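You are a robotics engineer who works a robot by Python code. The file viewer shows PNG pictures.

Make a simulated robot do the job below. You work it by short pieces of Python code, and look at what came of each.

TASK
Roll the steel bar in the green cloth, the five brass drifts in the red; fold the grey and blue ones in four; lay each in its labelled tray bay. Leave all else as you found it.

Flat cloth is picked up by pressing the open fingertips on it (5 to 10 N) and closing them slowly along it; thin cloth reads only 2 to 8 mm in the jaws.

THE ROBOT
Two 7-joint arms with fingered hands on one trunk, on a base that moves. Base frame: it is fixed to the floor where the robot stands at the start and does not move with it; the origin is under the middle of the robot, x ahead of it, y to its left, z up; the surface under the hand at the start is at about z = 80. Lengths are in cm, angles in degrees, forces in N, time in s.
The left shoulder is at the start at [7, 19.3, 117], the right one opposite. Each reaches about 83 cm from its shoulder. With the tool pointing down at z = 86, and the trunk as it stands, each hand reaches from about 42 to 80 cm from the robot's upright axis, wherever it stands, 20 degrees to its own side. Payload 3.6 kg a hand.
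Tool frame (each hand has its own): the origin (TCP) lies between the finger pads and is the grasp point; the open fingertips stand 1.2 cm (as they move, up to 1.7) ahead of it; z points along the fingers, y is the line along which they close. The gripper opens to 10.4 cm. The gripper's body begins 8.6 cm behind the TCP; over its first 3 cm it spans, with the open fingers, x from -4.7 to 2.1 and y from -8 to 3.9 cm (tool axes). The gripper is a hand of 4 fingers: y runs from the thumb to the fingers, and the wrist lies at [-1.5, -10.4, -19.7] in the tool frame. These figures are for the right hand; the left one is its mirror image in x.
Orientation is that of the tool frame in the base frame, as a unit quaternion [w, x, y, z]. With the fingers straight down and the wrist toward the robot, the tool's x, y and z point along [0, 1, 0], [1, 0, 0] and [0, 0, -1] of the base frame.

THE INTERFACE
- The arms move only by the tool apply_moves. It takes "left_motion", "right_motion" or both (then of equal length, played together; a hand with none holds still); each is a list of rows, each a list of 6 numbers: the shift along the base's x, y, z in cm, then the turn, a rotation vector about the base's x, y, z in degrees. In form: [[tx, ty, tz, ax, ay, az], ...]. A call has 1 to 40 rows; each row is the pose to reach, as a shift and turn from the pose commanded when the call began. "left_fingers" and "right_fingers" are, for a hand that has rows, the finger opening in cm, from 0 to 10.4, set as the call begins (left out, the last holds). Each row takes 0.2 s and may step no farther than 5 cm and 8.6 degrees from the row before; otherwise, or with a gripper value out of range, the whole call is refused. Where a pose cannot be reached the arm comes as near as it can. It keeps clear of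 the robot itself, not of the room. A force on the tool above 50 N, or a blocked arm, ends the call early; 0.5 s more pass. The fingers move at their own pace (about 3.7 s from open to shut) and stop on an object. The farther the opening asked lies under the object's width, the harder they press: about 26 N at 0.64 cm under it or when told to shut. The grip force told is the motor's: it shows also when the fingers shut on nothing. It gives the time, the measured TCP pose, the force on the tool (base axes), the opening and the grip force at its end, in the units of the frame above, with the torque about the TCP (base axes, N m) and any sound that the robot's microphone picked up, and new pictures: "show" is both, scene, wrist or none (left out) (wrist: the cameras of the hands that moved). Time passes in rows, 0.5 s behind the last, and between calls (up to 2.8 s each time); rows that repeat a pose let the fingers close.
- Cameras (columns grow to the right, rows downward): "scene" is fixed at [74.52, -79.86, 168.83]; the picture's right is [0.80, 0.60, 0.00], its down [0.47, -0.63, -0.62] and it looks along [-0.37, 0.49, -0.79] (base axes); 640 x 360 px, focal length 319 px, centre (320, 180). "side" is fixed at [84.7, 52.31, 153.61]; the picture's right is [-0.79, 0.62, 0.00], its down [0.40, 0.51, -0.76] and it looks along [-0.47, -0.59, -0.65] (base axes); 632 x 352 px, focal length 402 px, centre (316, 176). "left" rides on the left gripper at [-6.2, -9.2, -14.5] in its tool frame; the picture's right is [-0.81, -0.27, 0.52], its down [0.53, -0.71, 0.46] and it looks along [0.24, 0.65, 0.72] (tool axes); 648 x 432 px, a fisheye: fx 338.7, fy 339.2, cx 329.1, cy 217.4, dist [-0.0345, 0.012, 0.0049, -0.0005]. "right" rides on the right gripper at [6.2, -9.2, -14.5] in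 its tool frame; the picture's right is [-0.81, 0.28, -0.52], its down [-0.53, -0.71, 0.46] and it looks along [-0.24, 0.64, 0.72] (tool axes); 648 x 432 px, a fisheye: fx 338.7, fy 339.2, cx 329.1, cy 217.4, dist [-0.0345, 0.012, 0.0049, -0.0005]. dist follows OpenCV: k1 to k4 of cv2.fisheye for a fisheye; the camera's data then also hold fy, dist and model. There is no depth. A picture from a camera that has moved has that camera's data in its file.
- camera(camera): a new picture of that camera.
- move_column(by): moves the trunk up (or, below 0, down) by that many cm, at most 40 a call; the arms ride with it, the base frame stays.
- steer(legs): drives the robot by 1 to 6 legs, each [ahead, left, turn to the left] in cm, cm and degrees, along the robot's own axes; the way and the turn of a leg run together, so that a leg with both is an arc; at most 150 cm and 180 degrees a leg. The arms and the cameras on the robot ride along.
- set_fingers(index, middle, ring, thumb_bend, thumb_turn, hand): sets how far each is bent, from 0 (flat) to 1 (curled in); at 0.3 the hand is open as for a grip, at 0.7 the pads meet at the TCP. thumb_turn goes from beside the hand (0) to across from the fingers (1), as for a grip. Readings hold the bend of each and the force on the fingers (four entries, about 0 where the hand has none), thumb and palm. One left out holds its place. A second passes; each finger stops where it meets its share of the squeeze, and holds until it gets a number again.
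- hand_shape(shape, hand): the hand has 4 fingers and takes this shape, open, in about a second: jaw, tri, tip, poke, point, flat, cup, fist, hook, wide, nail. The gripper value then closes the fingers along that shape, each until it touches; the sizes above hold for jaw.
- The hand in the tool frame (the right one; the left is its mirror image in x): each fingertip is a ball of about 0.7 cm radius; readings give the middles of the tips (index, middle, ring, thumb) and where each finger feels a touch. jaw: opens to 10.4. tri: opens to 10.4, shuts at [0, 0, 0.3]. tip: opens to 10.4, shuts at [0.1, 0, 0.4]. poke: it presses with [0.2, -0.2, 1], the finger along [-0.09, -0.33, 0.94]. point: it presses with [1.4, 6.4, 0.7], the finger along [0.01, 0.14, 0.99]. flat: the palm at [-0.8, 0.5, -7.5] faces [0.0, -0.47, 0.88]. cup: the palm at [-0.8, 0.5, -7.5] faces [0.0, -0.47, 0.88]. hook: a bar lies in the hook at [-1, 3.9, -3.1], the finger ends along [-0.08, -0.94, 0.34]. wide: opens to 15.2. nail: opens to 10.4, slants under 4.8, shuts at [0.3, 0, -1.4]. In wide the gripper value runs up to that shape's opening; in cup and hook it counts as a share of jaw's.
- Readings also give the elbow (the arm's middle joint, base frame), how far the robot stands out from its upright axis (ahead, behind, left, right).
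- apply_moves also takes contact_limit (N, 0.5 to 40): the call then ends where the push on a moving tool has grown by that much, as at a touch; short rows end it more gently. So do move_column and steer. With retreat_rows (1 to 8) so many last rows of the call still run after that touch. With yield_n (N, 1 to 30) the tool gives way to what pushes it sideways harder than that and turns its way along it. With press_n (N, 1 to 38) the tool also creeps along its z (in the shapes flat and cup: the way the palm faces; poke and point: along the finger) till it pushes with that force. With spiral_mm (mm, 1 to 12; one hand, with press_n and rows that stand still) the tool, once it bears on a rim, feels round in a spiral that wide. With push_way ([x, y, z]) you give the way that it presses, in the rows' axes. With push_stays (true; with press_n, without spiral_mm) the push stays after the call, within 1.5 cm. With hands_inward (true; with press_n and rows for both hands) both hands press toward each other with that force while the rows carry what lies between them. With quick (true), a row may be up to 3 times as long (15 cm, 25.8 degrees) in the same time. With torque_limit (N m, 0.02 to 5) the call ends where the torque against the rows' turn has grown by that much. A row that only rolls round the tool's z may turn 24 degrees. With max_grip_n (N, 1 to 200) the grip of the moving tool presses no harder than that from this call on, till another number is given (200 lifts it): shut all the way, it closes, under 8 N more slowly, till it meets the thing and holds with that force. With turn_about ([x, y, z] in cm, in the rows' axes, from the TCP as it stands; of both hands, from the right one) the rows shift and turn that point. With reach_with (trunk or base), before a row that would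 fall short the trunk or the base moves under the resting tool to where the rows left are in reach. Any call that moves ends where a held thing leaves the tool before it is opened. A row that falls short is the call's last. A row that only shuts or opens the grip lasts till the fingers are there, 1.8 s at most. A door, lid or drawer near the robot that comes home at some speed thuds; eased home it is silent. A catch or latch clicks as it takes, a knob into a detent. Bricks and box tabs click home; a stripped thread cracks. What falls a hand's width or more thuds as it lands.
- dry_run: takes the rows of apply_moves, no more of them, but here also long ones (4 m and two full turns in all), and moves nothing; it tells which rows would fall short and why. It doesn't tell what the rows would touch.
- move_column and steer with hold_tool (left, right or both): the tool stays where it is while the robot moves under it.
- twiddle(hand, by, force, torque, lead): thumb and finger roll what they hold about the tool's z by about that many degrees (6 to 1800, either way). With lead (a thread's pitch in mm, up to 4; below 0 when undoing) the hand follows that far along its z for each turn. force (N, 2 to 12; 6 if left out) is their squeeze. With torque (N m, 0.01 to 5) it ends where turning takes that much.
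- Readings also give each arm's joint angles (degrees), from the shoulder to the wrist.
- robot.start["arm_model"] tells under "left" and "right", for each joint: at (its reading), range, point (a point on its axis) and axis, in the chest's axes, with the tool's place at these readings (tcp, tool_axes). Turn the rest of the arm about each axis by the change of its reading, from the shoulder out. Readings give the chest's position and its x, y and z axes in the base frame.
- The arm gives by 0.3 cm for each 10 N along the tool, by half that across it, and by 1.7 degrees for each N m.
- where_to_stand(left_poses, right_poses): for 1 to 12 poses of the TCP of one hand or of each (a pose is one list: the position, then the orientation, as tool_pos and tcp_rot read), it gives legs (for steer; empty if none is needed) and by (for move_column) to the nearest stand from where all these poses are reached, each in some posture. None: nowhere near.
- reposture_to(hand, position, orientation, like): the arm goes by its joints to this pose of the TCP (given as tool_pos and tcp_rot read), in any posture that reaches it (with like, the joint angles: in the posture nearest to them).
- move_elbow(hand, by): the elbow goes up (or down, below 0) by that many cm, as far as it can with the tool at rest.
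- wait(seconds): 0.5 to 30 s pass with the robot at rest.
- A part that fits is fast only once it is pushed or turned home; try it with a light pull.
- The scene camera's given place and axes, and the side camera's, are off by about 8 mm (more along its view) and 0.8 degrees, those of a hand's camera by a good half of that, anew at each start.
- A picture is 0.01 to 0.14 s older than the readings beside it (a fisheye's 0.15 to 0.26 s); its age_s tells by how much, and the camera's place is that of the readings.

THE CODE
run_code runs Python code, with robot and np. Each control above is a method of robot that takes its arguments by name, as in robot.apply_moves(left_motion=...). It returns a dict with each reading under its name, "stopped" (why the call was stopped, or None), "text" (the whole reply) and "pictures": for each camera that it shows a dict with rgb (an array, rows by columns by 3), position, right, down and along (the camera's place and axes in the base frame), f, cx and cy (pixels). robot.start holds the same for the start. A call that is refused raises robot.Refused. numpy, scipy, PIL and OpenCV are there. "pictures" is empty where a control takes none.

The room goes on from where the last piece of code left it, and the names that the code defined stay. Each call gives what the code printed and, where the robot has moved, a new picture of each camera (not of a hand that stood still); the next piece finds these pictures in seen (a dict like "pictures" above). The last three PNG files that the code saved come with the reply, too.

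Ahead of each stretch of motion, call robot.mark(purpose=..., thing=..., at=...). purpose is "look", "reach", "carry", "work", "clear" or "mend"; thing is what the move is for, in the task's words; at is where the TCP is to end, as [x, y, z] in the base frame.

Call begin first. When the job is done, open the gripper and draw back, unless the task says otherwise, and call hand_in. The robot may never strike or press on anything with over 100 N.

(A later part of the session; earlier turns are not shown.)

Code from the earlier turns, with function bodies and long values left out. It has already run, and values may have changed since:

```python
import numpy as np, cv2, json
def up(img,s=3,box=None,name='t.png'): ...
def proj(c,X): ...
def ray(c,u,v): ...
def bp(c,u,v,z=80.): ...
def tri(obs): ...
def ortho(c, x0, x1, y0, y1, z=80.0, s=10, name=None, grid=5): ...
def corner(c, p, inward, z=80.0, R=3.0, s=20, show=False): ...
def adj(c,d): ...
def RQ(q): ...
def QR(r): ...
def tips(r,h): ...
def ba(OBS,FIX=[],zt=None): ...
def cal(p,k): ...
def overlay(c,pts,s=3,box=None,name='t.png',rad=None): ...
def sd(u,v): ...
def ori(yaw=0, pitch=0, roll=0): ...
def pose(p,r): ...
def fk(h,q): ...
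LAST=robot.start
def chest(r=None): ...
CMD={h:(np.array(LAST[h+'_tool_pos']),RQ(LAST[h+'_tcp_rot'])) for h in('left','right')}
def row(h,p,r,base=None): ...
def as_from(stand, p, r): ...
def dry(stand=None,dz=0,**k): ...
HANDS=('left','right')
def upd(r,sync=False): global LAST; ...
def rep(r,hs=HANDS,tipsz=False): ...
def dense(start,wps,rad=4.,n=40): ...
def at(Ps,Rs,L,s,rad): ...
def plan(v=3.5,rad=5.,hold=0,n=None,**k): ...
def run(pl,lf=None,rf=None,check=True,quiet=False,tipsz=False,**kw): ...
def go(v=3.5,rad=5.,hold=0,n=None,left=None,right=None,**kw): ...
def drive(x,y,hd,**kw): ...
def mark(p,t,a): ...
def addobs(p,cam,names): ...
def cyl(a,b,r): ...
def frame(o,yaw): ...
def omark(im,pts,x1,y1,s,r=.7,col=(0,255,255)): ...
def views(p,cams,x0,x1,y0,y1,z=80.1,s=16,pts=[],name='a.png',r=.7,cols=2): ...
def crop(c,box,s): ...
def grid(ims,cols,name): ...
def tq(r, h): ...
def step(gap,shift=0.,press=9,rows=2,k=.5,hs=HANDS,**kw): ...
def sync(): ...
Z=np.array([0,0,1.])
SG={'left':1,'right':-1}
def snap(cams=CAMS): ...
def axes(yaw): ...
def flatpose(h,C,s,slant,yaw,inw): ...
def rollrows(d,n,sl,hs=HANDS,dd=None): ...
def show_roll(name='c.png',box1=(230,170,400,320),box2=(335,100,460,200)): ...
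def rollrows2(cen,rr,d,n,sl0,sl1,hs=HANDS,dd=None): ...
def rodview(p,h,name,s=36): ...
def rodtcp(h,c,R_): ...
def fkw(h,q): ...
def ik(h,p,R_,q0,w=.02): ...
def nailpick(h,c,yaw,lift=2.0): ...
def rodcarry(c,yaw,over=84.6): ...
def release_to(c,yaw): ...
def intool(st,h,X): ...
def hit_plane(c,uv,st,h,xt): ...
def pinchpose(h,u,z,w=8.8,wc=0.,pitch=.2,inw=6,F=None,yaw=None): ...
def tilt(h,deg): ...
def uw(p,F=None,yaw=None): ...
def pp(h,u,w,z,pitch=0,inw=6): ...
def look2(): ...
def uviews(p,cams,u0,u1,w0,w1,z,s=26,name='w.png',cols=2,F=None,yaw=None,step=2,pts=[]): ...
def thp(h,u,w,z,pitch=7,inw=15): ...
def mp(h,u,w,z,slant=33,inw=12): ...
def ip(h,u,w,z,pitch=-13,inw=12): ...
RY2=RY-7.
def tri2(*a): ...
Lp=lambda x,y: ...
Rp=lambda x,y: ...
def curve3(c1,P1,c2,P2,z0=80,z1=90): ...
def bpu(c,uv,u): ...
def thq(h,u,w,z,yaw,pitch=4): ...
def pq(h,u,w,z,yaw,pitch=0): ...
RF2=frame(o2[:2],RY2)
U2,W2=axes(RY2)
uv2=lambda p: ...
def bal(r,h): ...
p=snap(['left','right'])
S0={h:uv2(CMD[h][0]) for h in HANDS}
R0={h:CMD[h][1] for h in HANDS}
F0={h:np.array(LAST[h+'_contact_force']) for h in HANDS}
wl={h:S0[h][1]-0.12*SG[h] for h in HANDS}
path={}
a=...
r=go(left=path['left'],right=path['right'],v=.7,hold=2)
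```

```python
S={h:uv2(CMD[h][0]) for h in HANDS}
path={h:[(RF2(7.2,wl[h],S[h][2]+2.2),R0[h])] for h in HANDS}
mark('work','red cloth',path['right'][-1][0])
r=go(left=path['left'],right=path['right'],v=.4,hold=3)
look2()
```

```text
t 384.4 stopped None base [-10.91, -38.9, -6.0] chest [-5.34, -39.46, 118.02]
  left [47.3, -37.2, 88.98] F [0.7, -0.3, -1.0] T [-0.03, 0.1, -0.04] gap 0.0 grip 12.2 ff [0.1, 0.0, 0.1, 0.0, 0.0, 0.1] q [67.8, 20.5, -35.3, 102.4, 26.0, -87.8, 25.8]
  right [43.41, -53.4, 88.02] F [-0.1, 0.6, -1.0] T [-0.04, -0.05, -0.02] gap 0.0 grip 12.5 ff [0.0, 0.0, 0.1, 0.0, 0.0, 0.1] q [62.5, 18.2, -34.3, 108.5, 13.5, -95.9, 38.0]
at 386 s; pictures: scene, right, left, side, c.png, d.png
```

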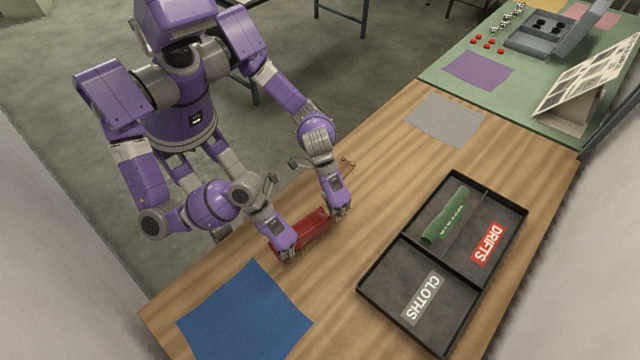

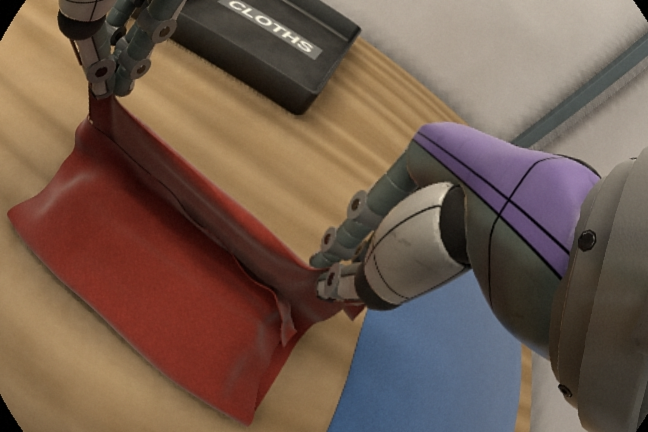

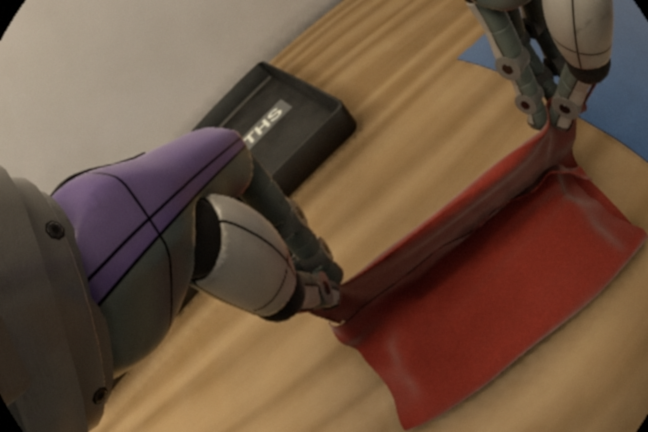

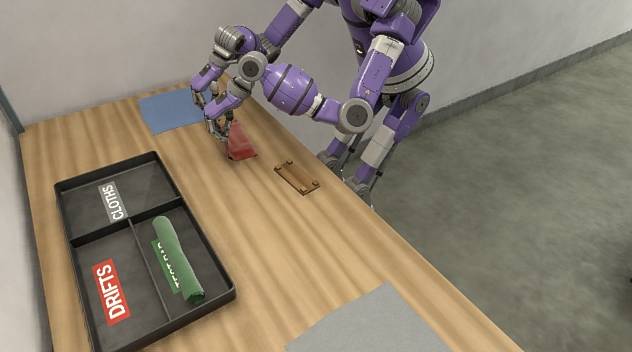

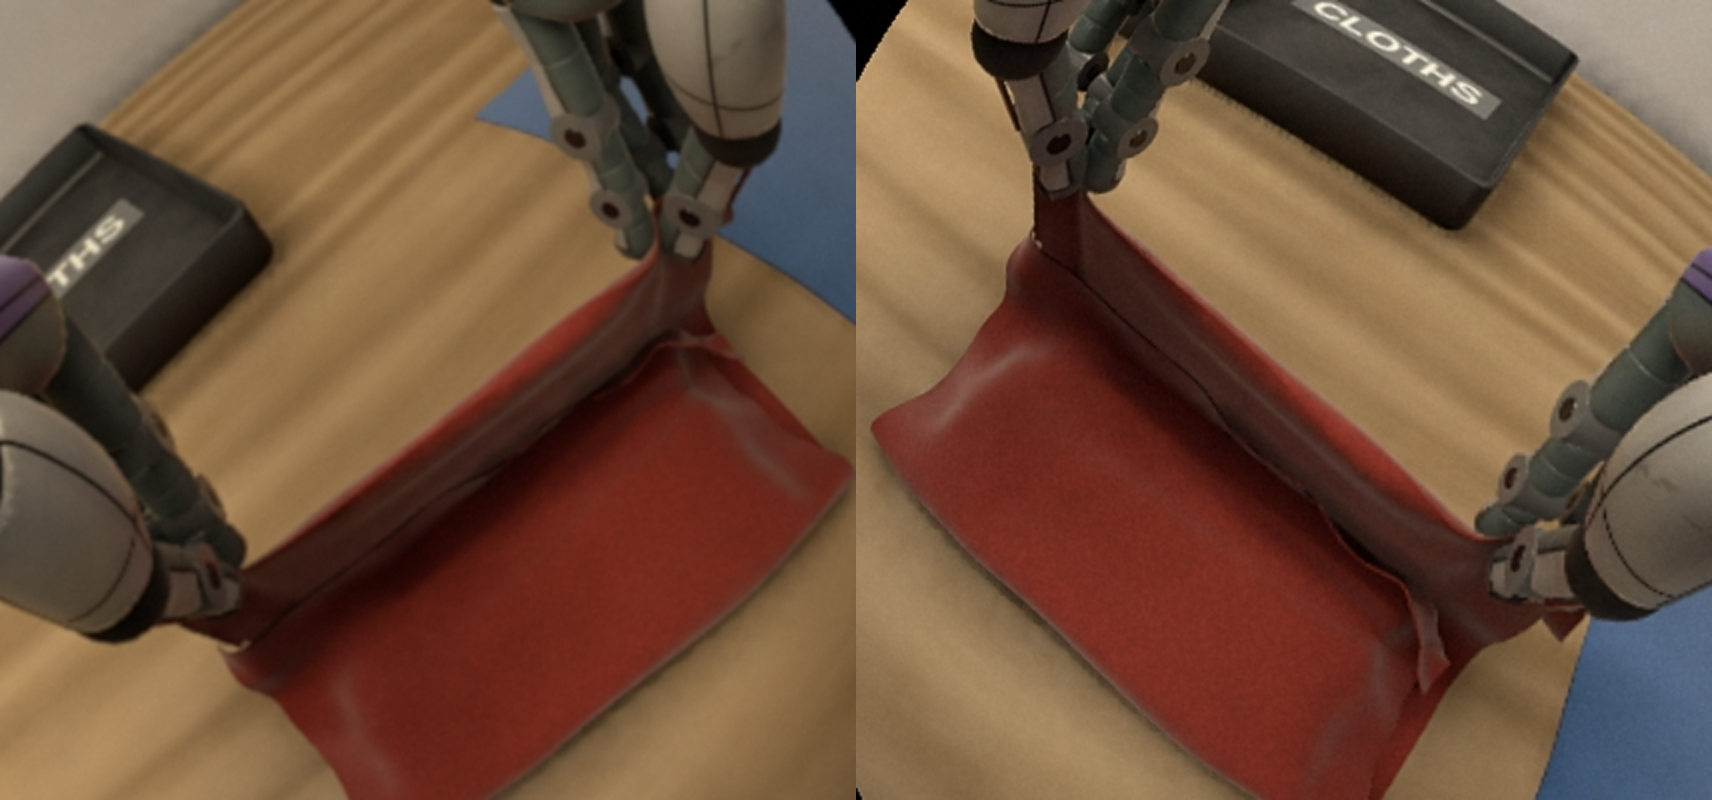

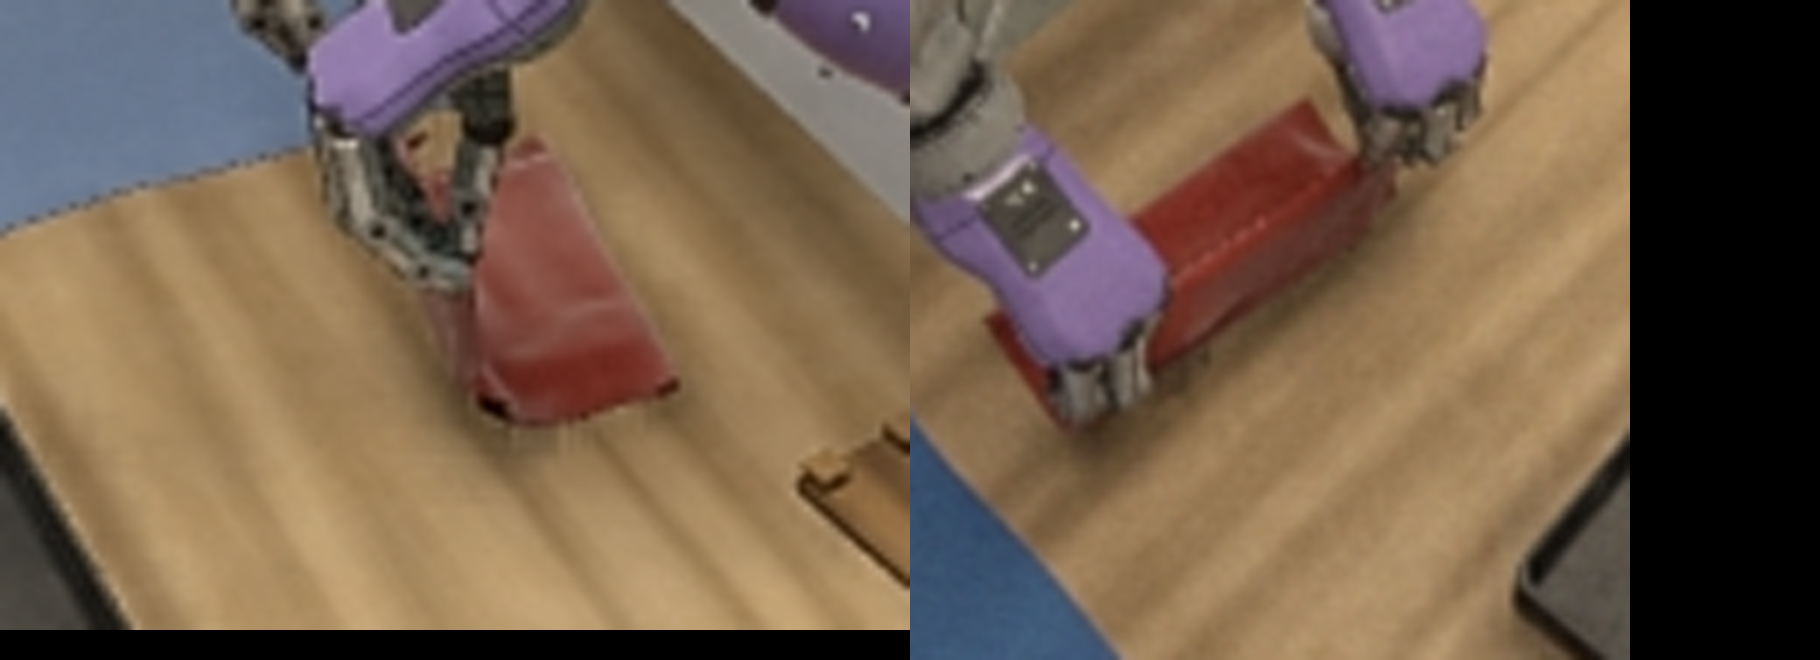

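```python
p=snap()
uviews(p,['left','right'],-5,12,-14,14,81.7,s=30,F=RF2,yaw=RY2,name='w.png')
```

```text
at 391 s; pictures: w.png
```

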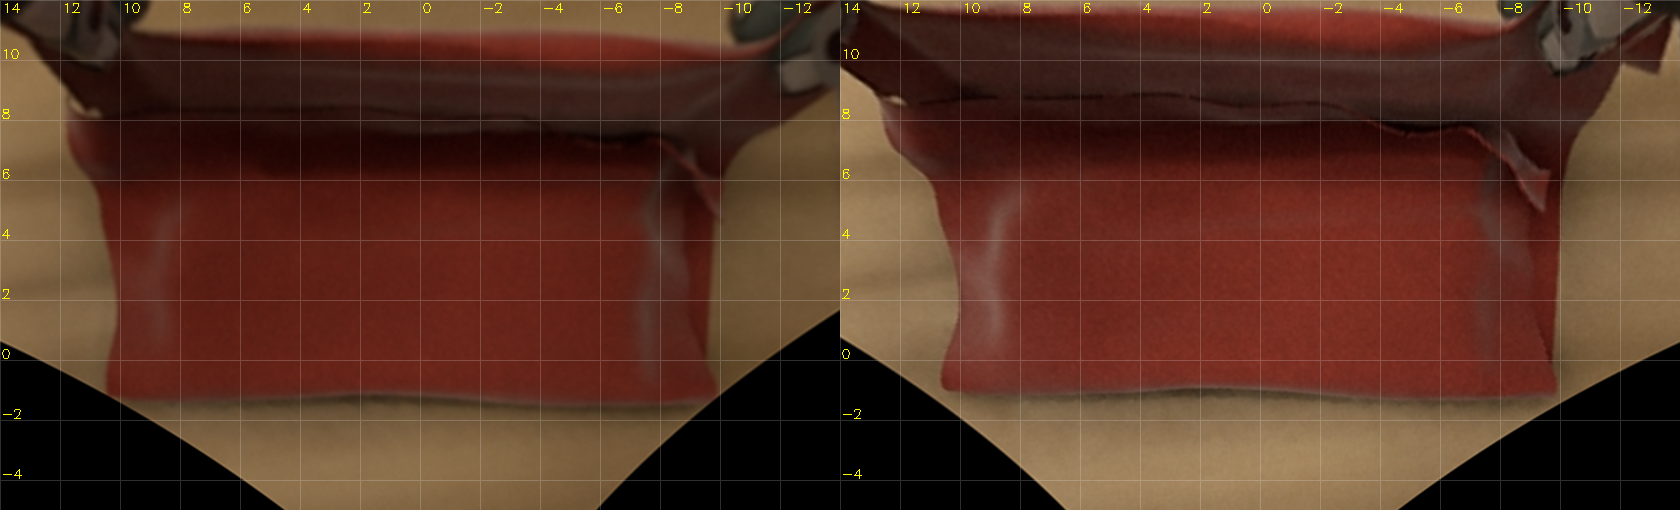

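```python
S={h:uv2(CMD[h][0]) for h in HANDS}
path={h:[(RF2(5.3,wl[h],S[h][2]+2.3),R0[h])] for h in HANDS}
mark('work','red cloth',path['right'][-1][0])
r=go(left=path['left'],right=path['right'],v=.4,hold=3)
p=look2()
uviews(p,['left','right'],-6,11,-14,14,81.7,s=30,F=RF2,yaw=RY2,name='w.png')
```

```text
t 394.7 stopped None base [-10.91, -38.9, -6.0] chest [-5.34, -39.46, 118.02]
  left [45.45, -36.77, 91.26] F [0.4, -0.6, -1.0] T [0.0, 0.06, -0.01] gap 0.0 grip 12.2 ff [0.0, 0.0, 0.0, 0.0, 0.1, 0.0] q [67.9, 21.5, -34.2, 108.3, 27.2, -93.1, 27.4]
  right [41.51, -52.95, 90.31] F [-0.1, 0.8, -1.3] T [-0.05, -0.04, -0.03] gap 0.0 grip 12.4 ff [0.0, 0.1, 0.0, 0.0, 0.1, 0.1] q [62.9, 18.1, -33.8, 114.1, 14.0, -101.8, 38.9]
at 397 s; pictures: scene, right, left, side, c.png, d.png, w.png
```

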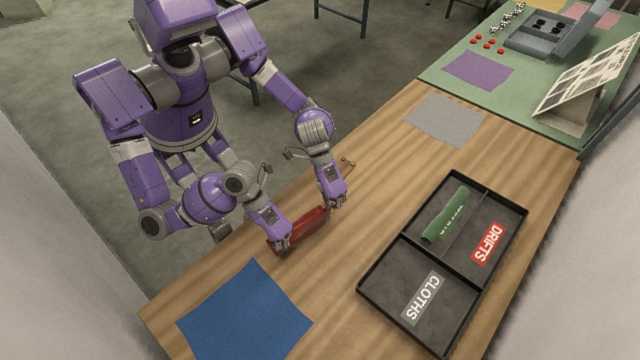

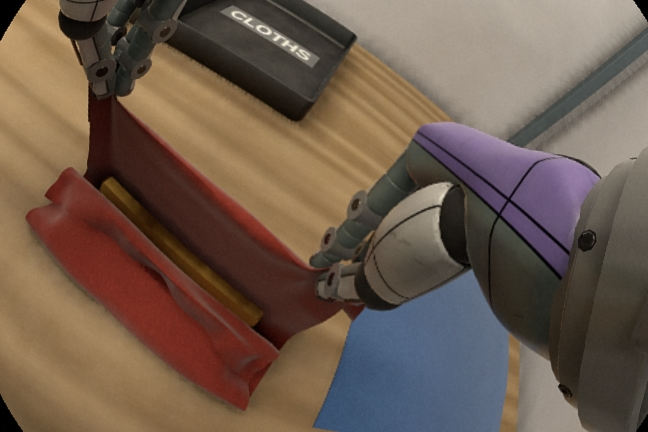

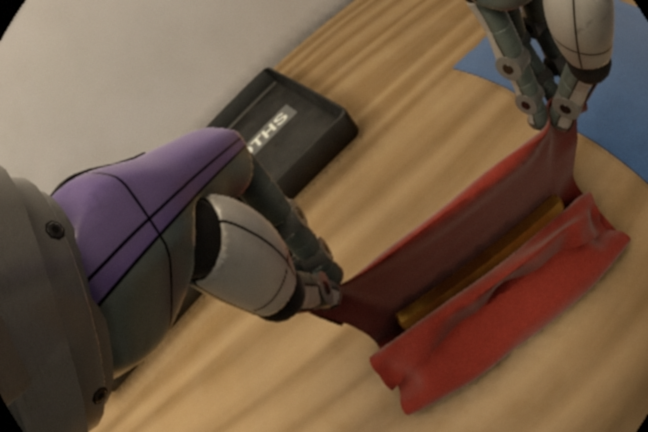

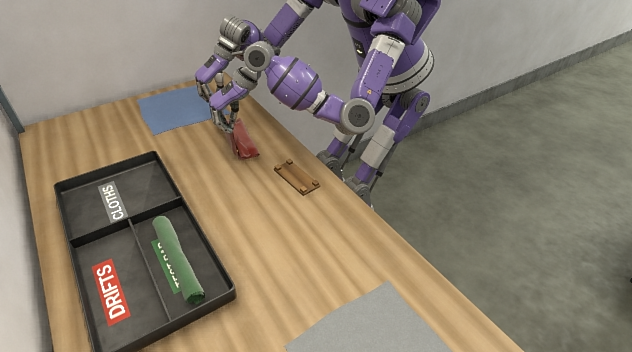

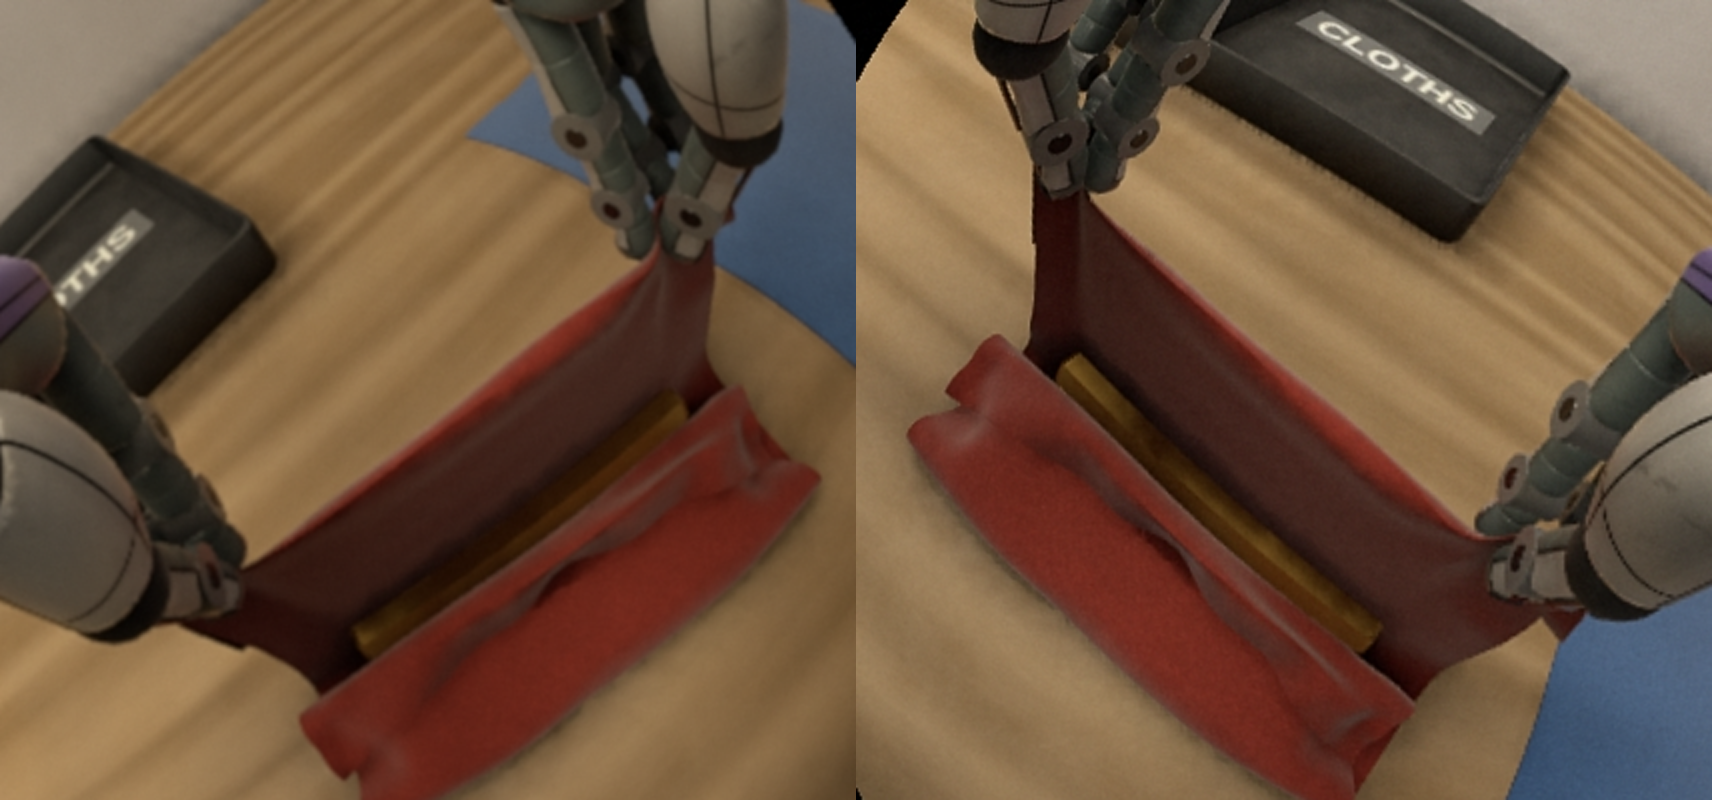

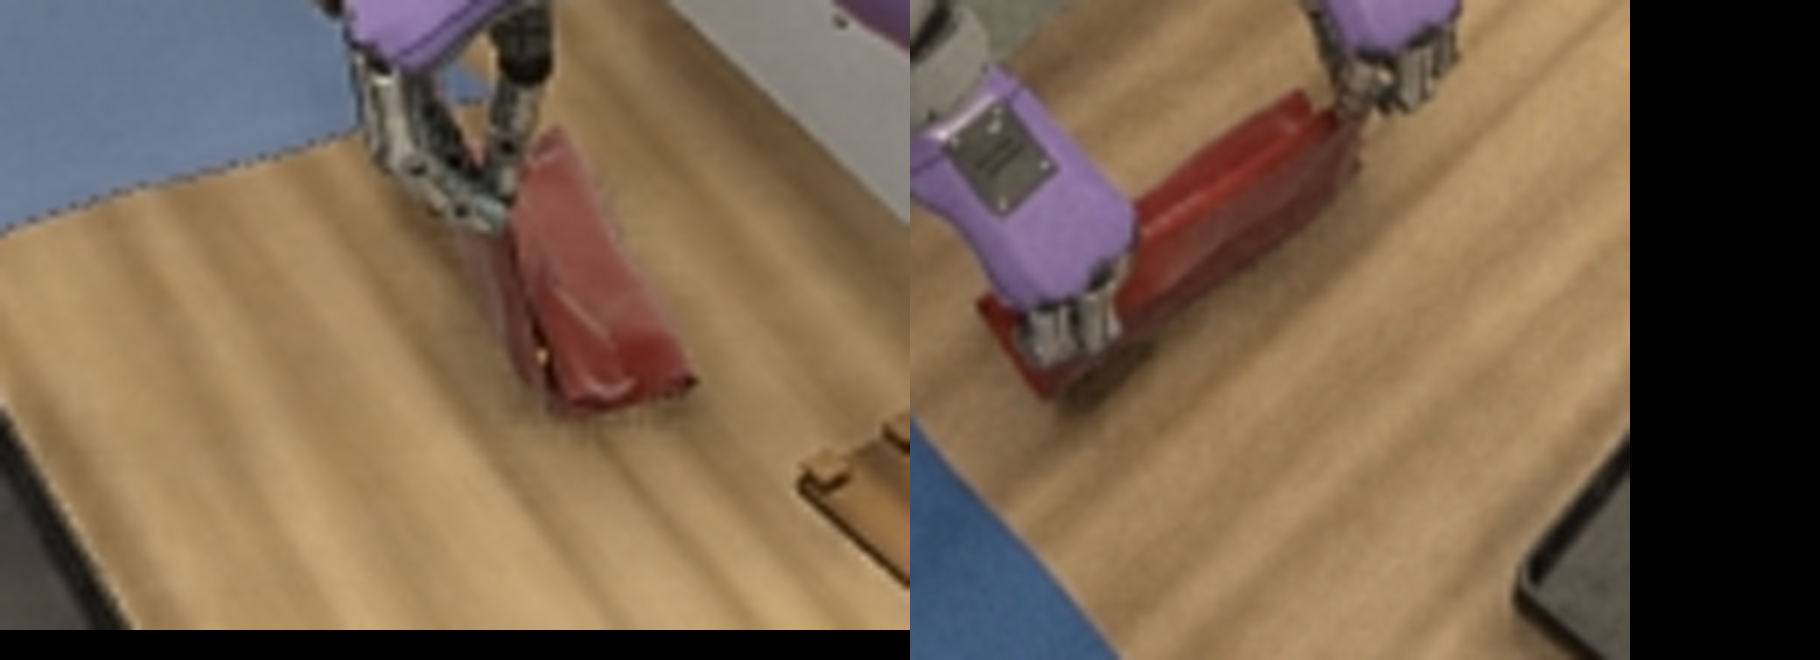

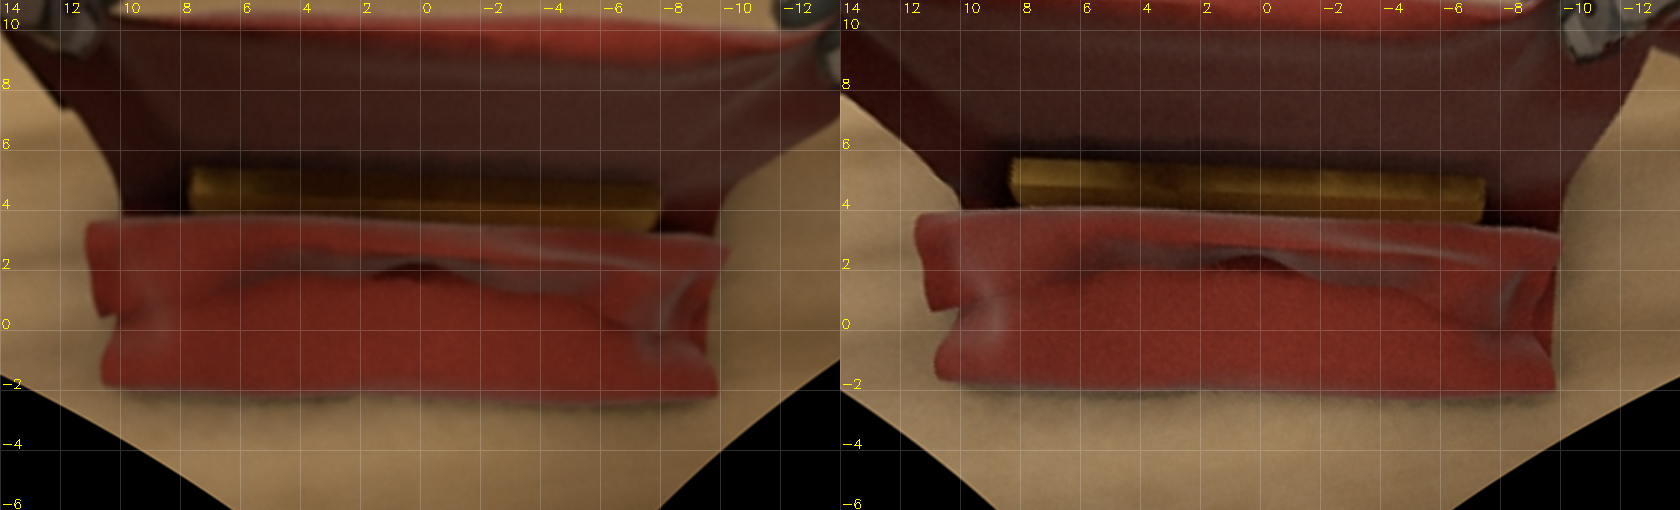

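```python
p=snap();PH=p
grid([crop(p['left'],(360,180,640,420),5.)],1,'c.png')
grid([crop(p['right'],(15,155,295,420),5.)],1,'d.png')
grid([crop(p['side'],(205,110,275,170),14),crop(p['scene'],(260,195,340,265),12)],2,'e.png')
```

```text
at 402 s; pictures: c.png, d.png, e.png
```

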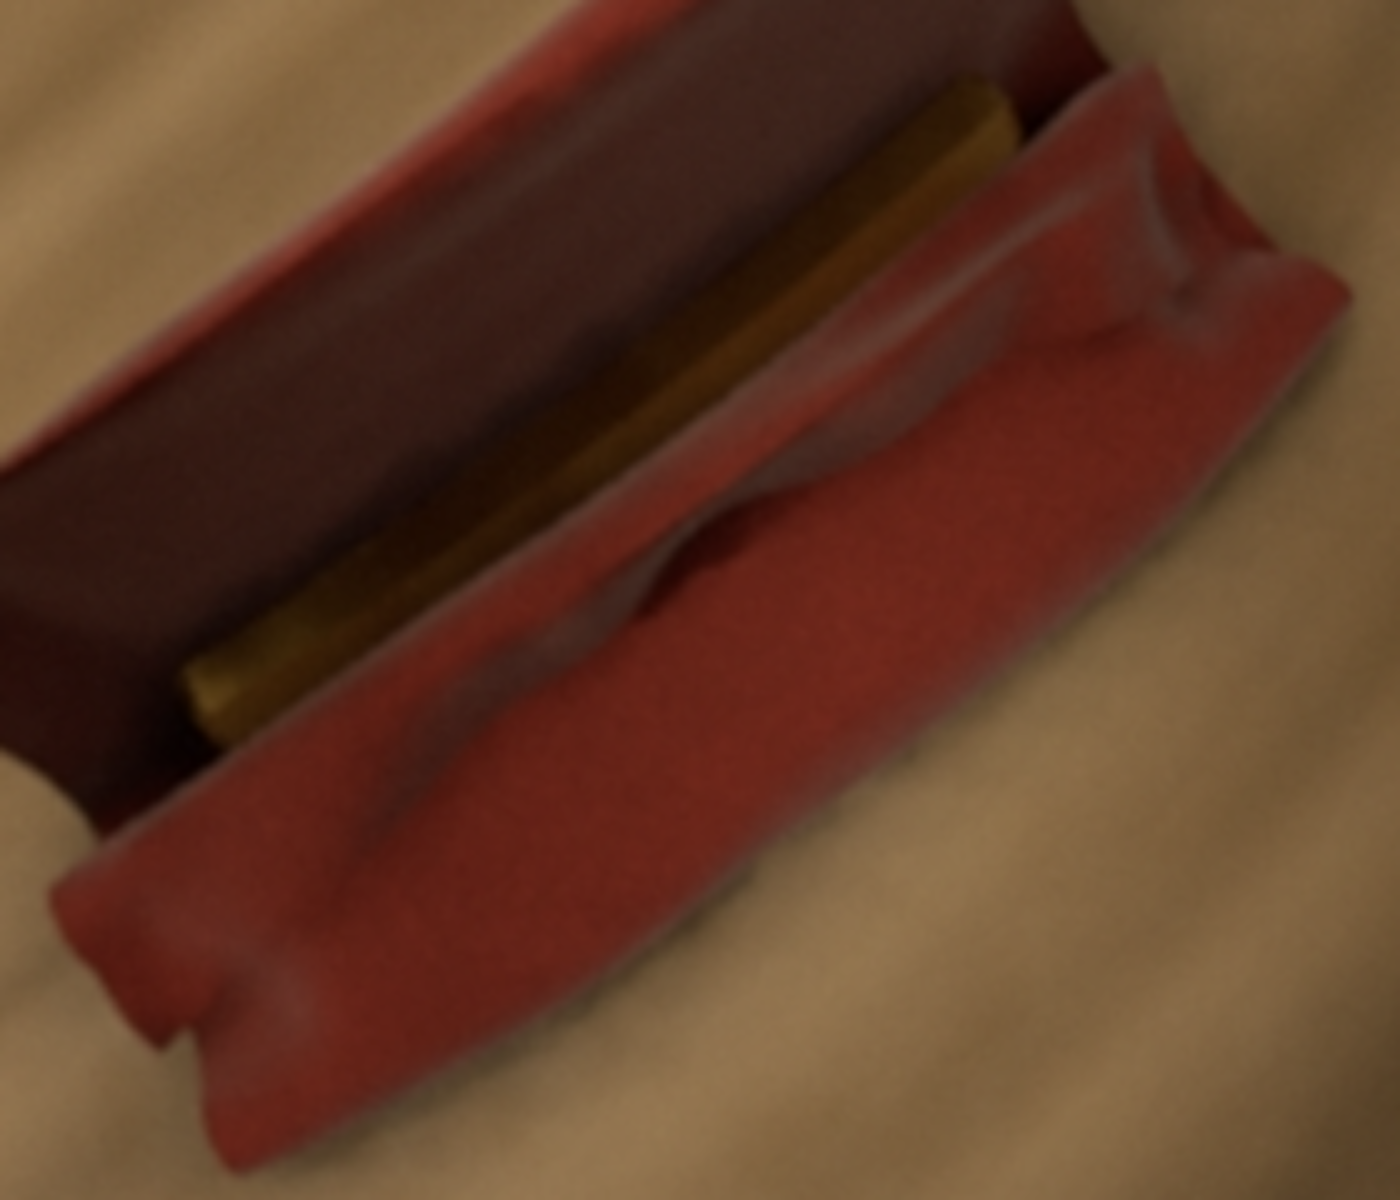

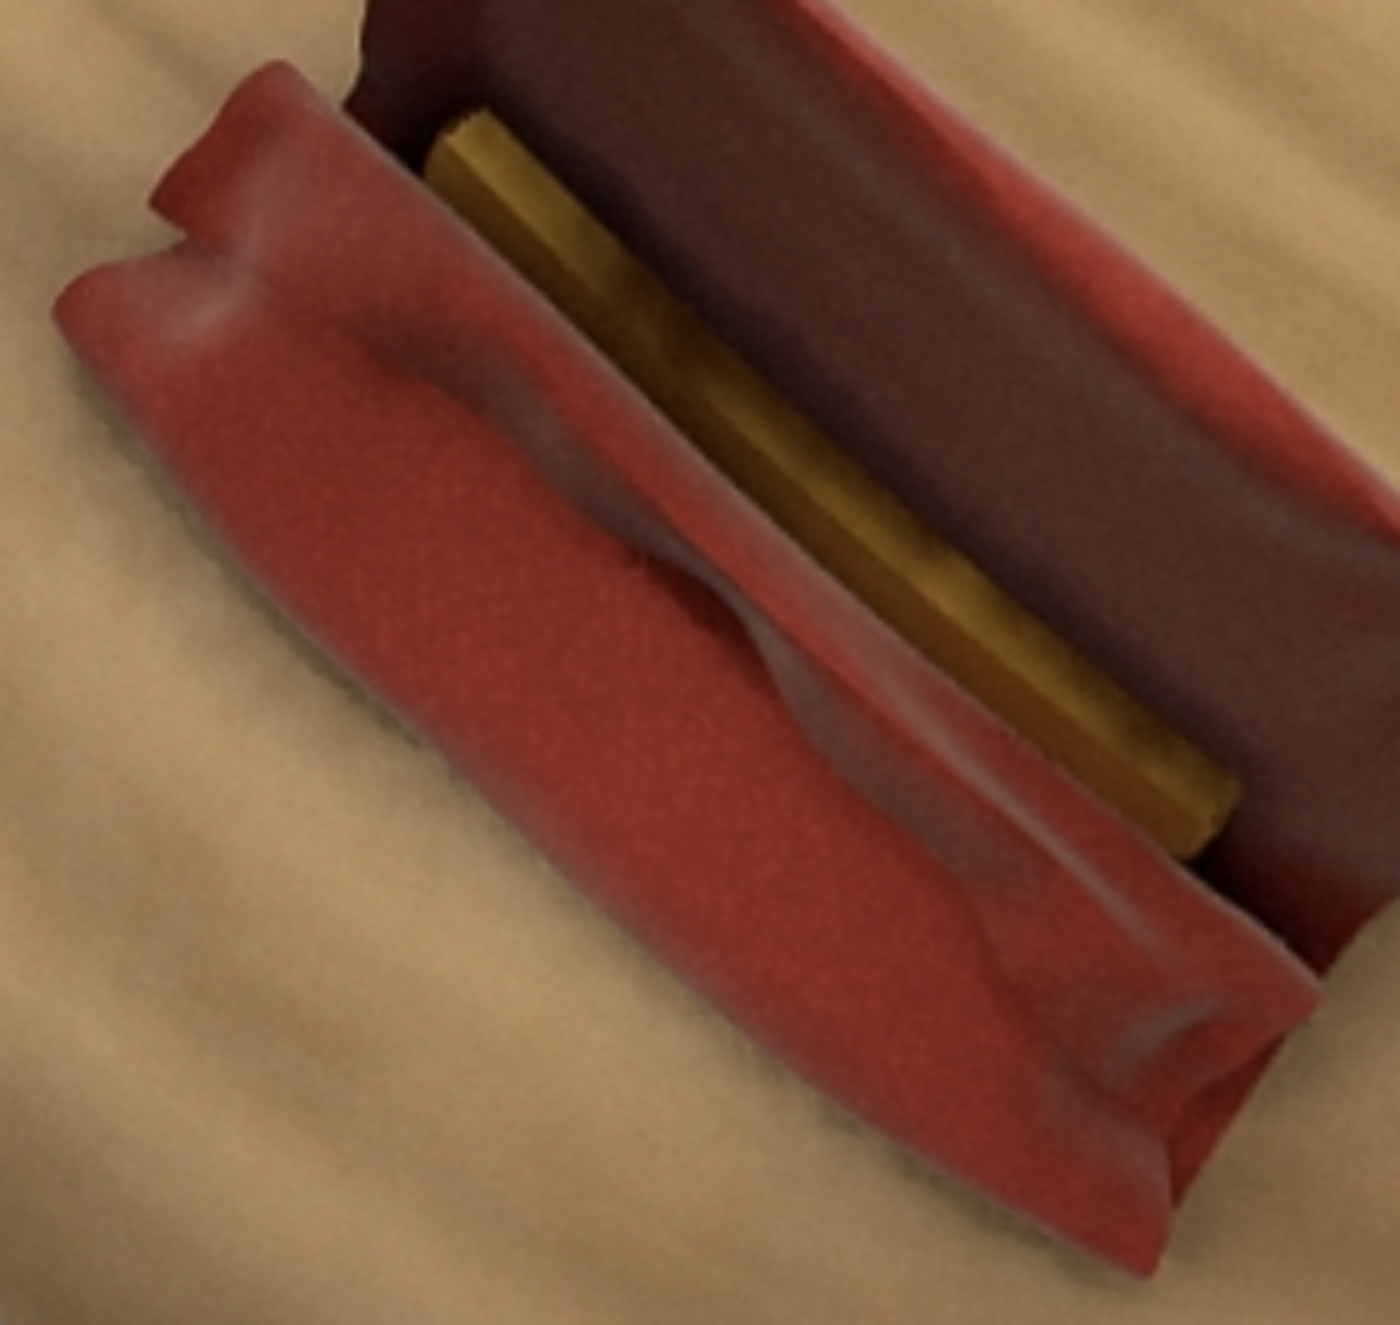

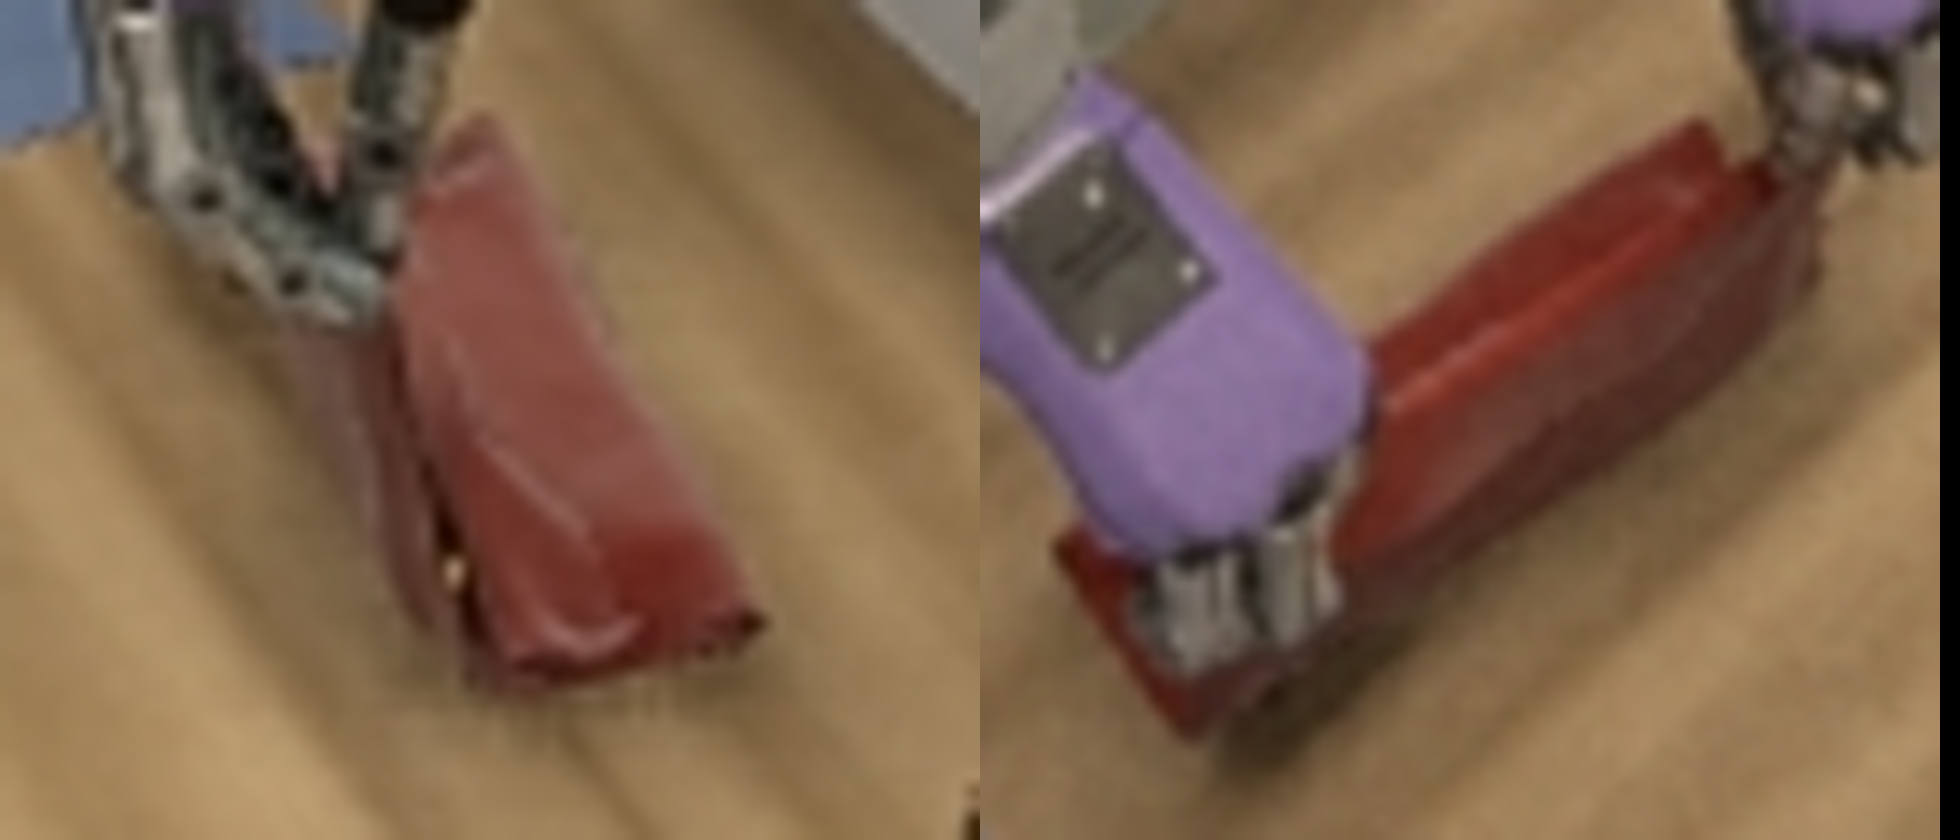

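```python
cl,cr=cal(PH,'left'),cal(PH,'right')
f={'D left':((397,314),(112,177)),'D right':((556,195),(263,313)),'fold L':((371,360),(71,167.4)),'edge L':((392,389.6),(45.4,196)),'fold R':((591,193.6),(279.4,353)),'gap':((500,285),(161,274.6)),'rear L':((408,414.4),(26,217.4)),'rear R':((630,239),(245,410))}
for k,(a,b) in f.items():
    X,e=tri2((cl,a),(cr,b));print(k,uv2(X).round(2),e)
print(uv2(cl['position']),uv2(cr['position']))
```

```text
D left [ 4.62  7.09 83.74] [np.float64(0.14), np.float64(0.14)]
D right [ 3.89 -7.07 83.9 ] [np.float64(0.16), np.float64(0.16)]
fold L [ 3.24 10.69 82.6 ] [np.float64(0.21), np.float64(0.21)]
edge L [ 0.39 10.41 82.36] [np.float64(0.12), np.float64(0.12)]
fold R [ 2.37 -9.6  83.1 ] [np.float64(0.22), np.float64(0.22)]
gap [2.350e+00 2.000e-02 8.172e+01] [np.float64(0.16), np.float64(0.16)]
rear L [-1.8  10.25 82.32] [np.float64(0.14), np.float64(0.14)]
rear R [-2.1  -9.84 81.76] [np.float64(0.12), np.float64(0.12)]
[ -4.46606452   3.11752009 105.51432631] [ -4.64387299  -3.20414921 104.62907928]
at 402 s; pictures: none, as the robot has not moved
```

```python
cs=cal(PH,'side');cc=cal(PH,'scene')
for k,obs in {'D left':[(cl,(399,321)),(cr,(105,184)),(cs,(237.5,150.7))],'rear L':[(cl,(408,414.4)),(cr,(26,217.4)),(cs,(259.5,154.3)),(cc,(260+(1700-980)/12,195+120/12))],
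   'edge L':[(cl,(392,389.6)),(cr,(45.4,196)),(cs,(205+630/14,110+645/14))],'fold L':[(cl,(371,360)),(cr,(71,167.4)),(cs,(205+510/14,110+660/14))],
   'rear R':[(cl,(630,239)),(cr,(245,410)),(cs,(205+485/14,110+120/14)),(cc,(260+(1055-980)/12,195+545/12))]}.items():
    X,e=tri2(*obs);print(k,uv2(X).round(2),e)
```

```text
D left [ 4.44  7.79 81.99] [np.float64(0.29), np.float64(0.27), np.float64(0.47)]
rear L [-1.6  11.01 80.73] [np.float64(0.29), np.float64(0.22), np.float64(0.09), np.float64(0.13)]
edge L [ 0.86 11.01 80.97] [np.float64(0.33), np.float64(0.23), np.float64(0.35)]
fold L [ 3.67 11.16 81.57] [np.float64(0.31), np.float64(0.21), np.float64(0.15)]
rear R [ -1.99 -10.06  81.06] [np.float64(0.21), np.float64(0.09), np.float64(0.08), np.float64(0.09)]
at 402 s; pictures: none, as the robot has not moved
```

```python
S={h:uv2(CMD[h][0]) for h in HANDS};print(S)
path={}
for h,dl in (('left',0.),('right',-.95)):
    path[h]=[(RF2(u+dl*cu,wl[h],z+dl*cz),R0[h]) for u,z,cu,cz in [(8.3,89.8,.35,.93),(11.2,87.3,.7,.7),(13.3,84.3,.92,.35),(14.2,81.7,1,0)]]
mark('mend','red cloth',path['right'][-1][0])
r=go(left=path['left'],right=path['right'],v=1.0,hold=1)
p=look2()
uviews(p,['left','right'],-4,20,-14,14,81.5,s=28,F=RF2,yaw=RY2,name='w.png')
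```

```text
{'left': array([ 5.3       ,  8.29593317, 91.34015966]), 'right': array([ 5.3       , -8.3039482 , 90.39438527])}
t 406.1 stopped None base [-10.91, -38.9, -6.0] chest [-5.36, -39.46, 118.05]
  left [54.07, -38.85, 81.69] F [0.6, -0.2, 0.3] T [0.0, 0.11, -0.03] gap 0.0 grip 12.1 ff [0.0, 0.1, 0.1, 0.1, 0.0, 0.0] q [71.0, 13.4, -37.4, 76.3, 23.6, -69.7, 18.6]
  right [49.27, -54.77, 81.71] F [-0.3, 0.5, 0.1] T [-0.05, -0.03, -0.03] gap 0.0 grip 12.0 ff [0.1, 0.0, 0.0, 0.0, 0.1, 0.0] q [64.5, 15.8, -35.6, 88.3, 12.8, -79.0, 34.7]
at 408 s; pictures: scene, right, left, side, c.png, d.png, w.png
```

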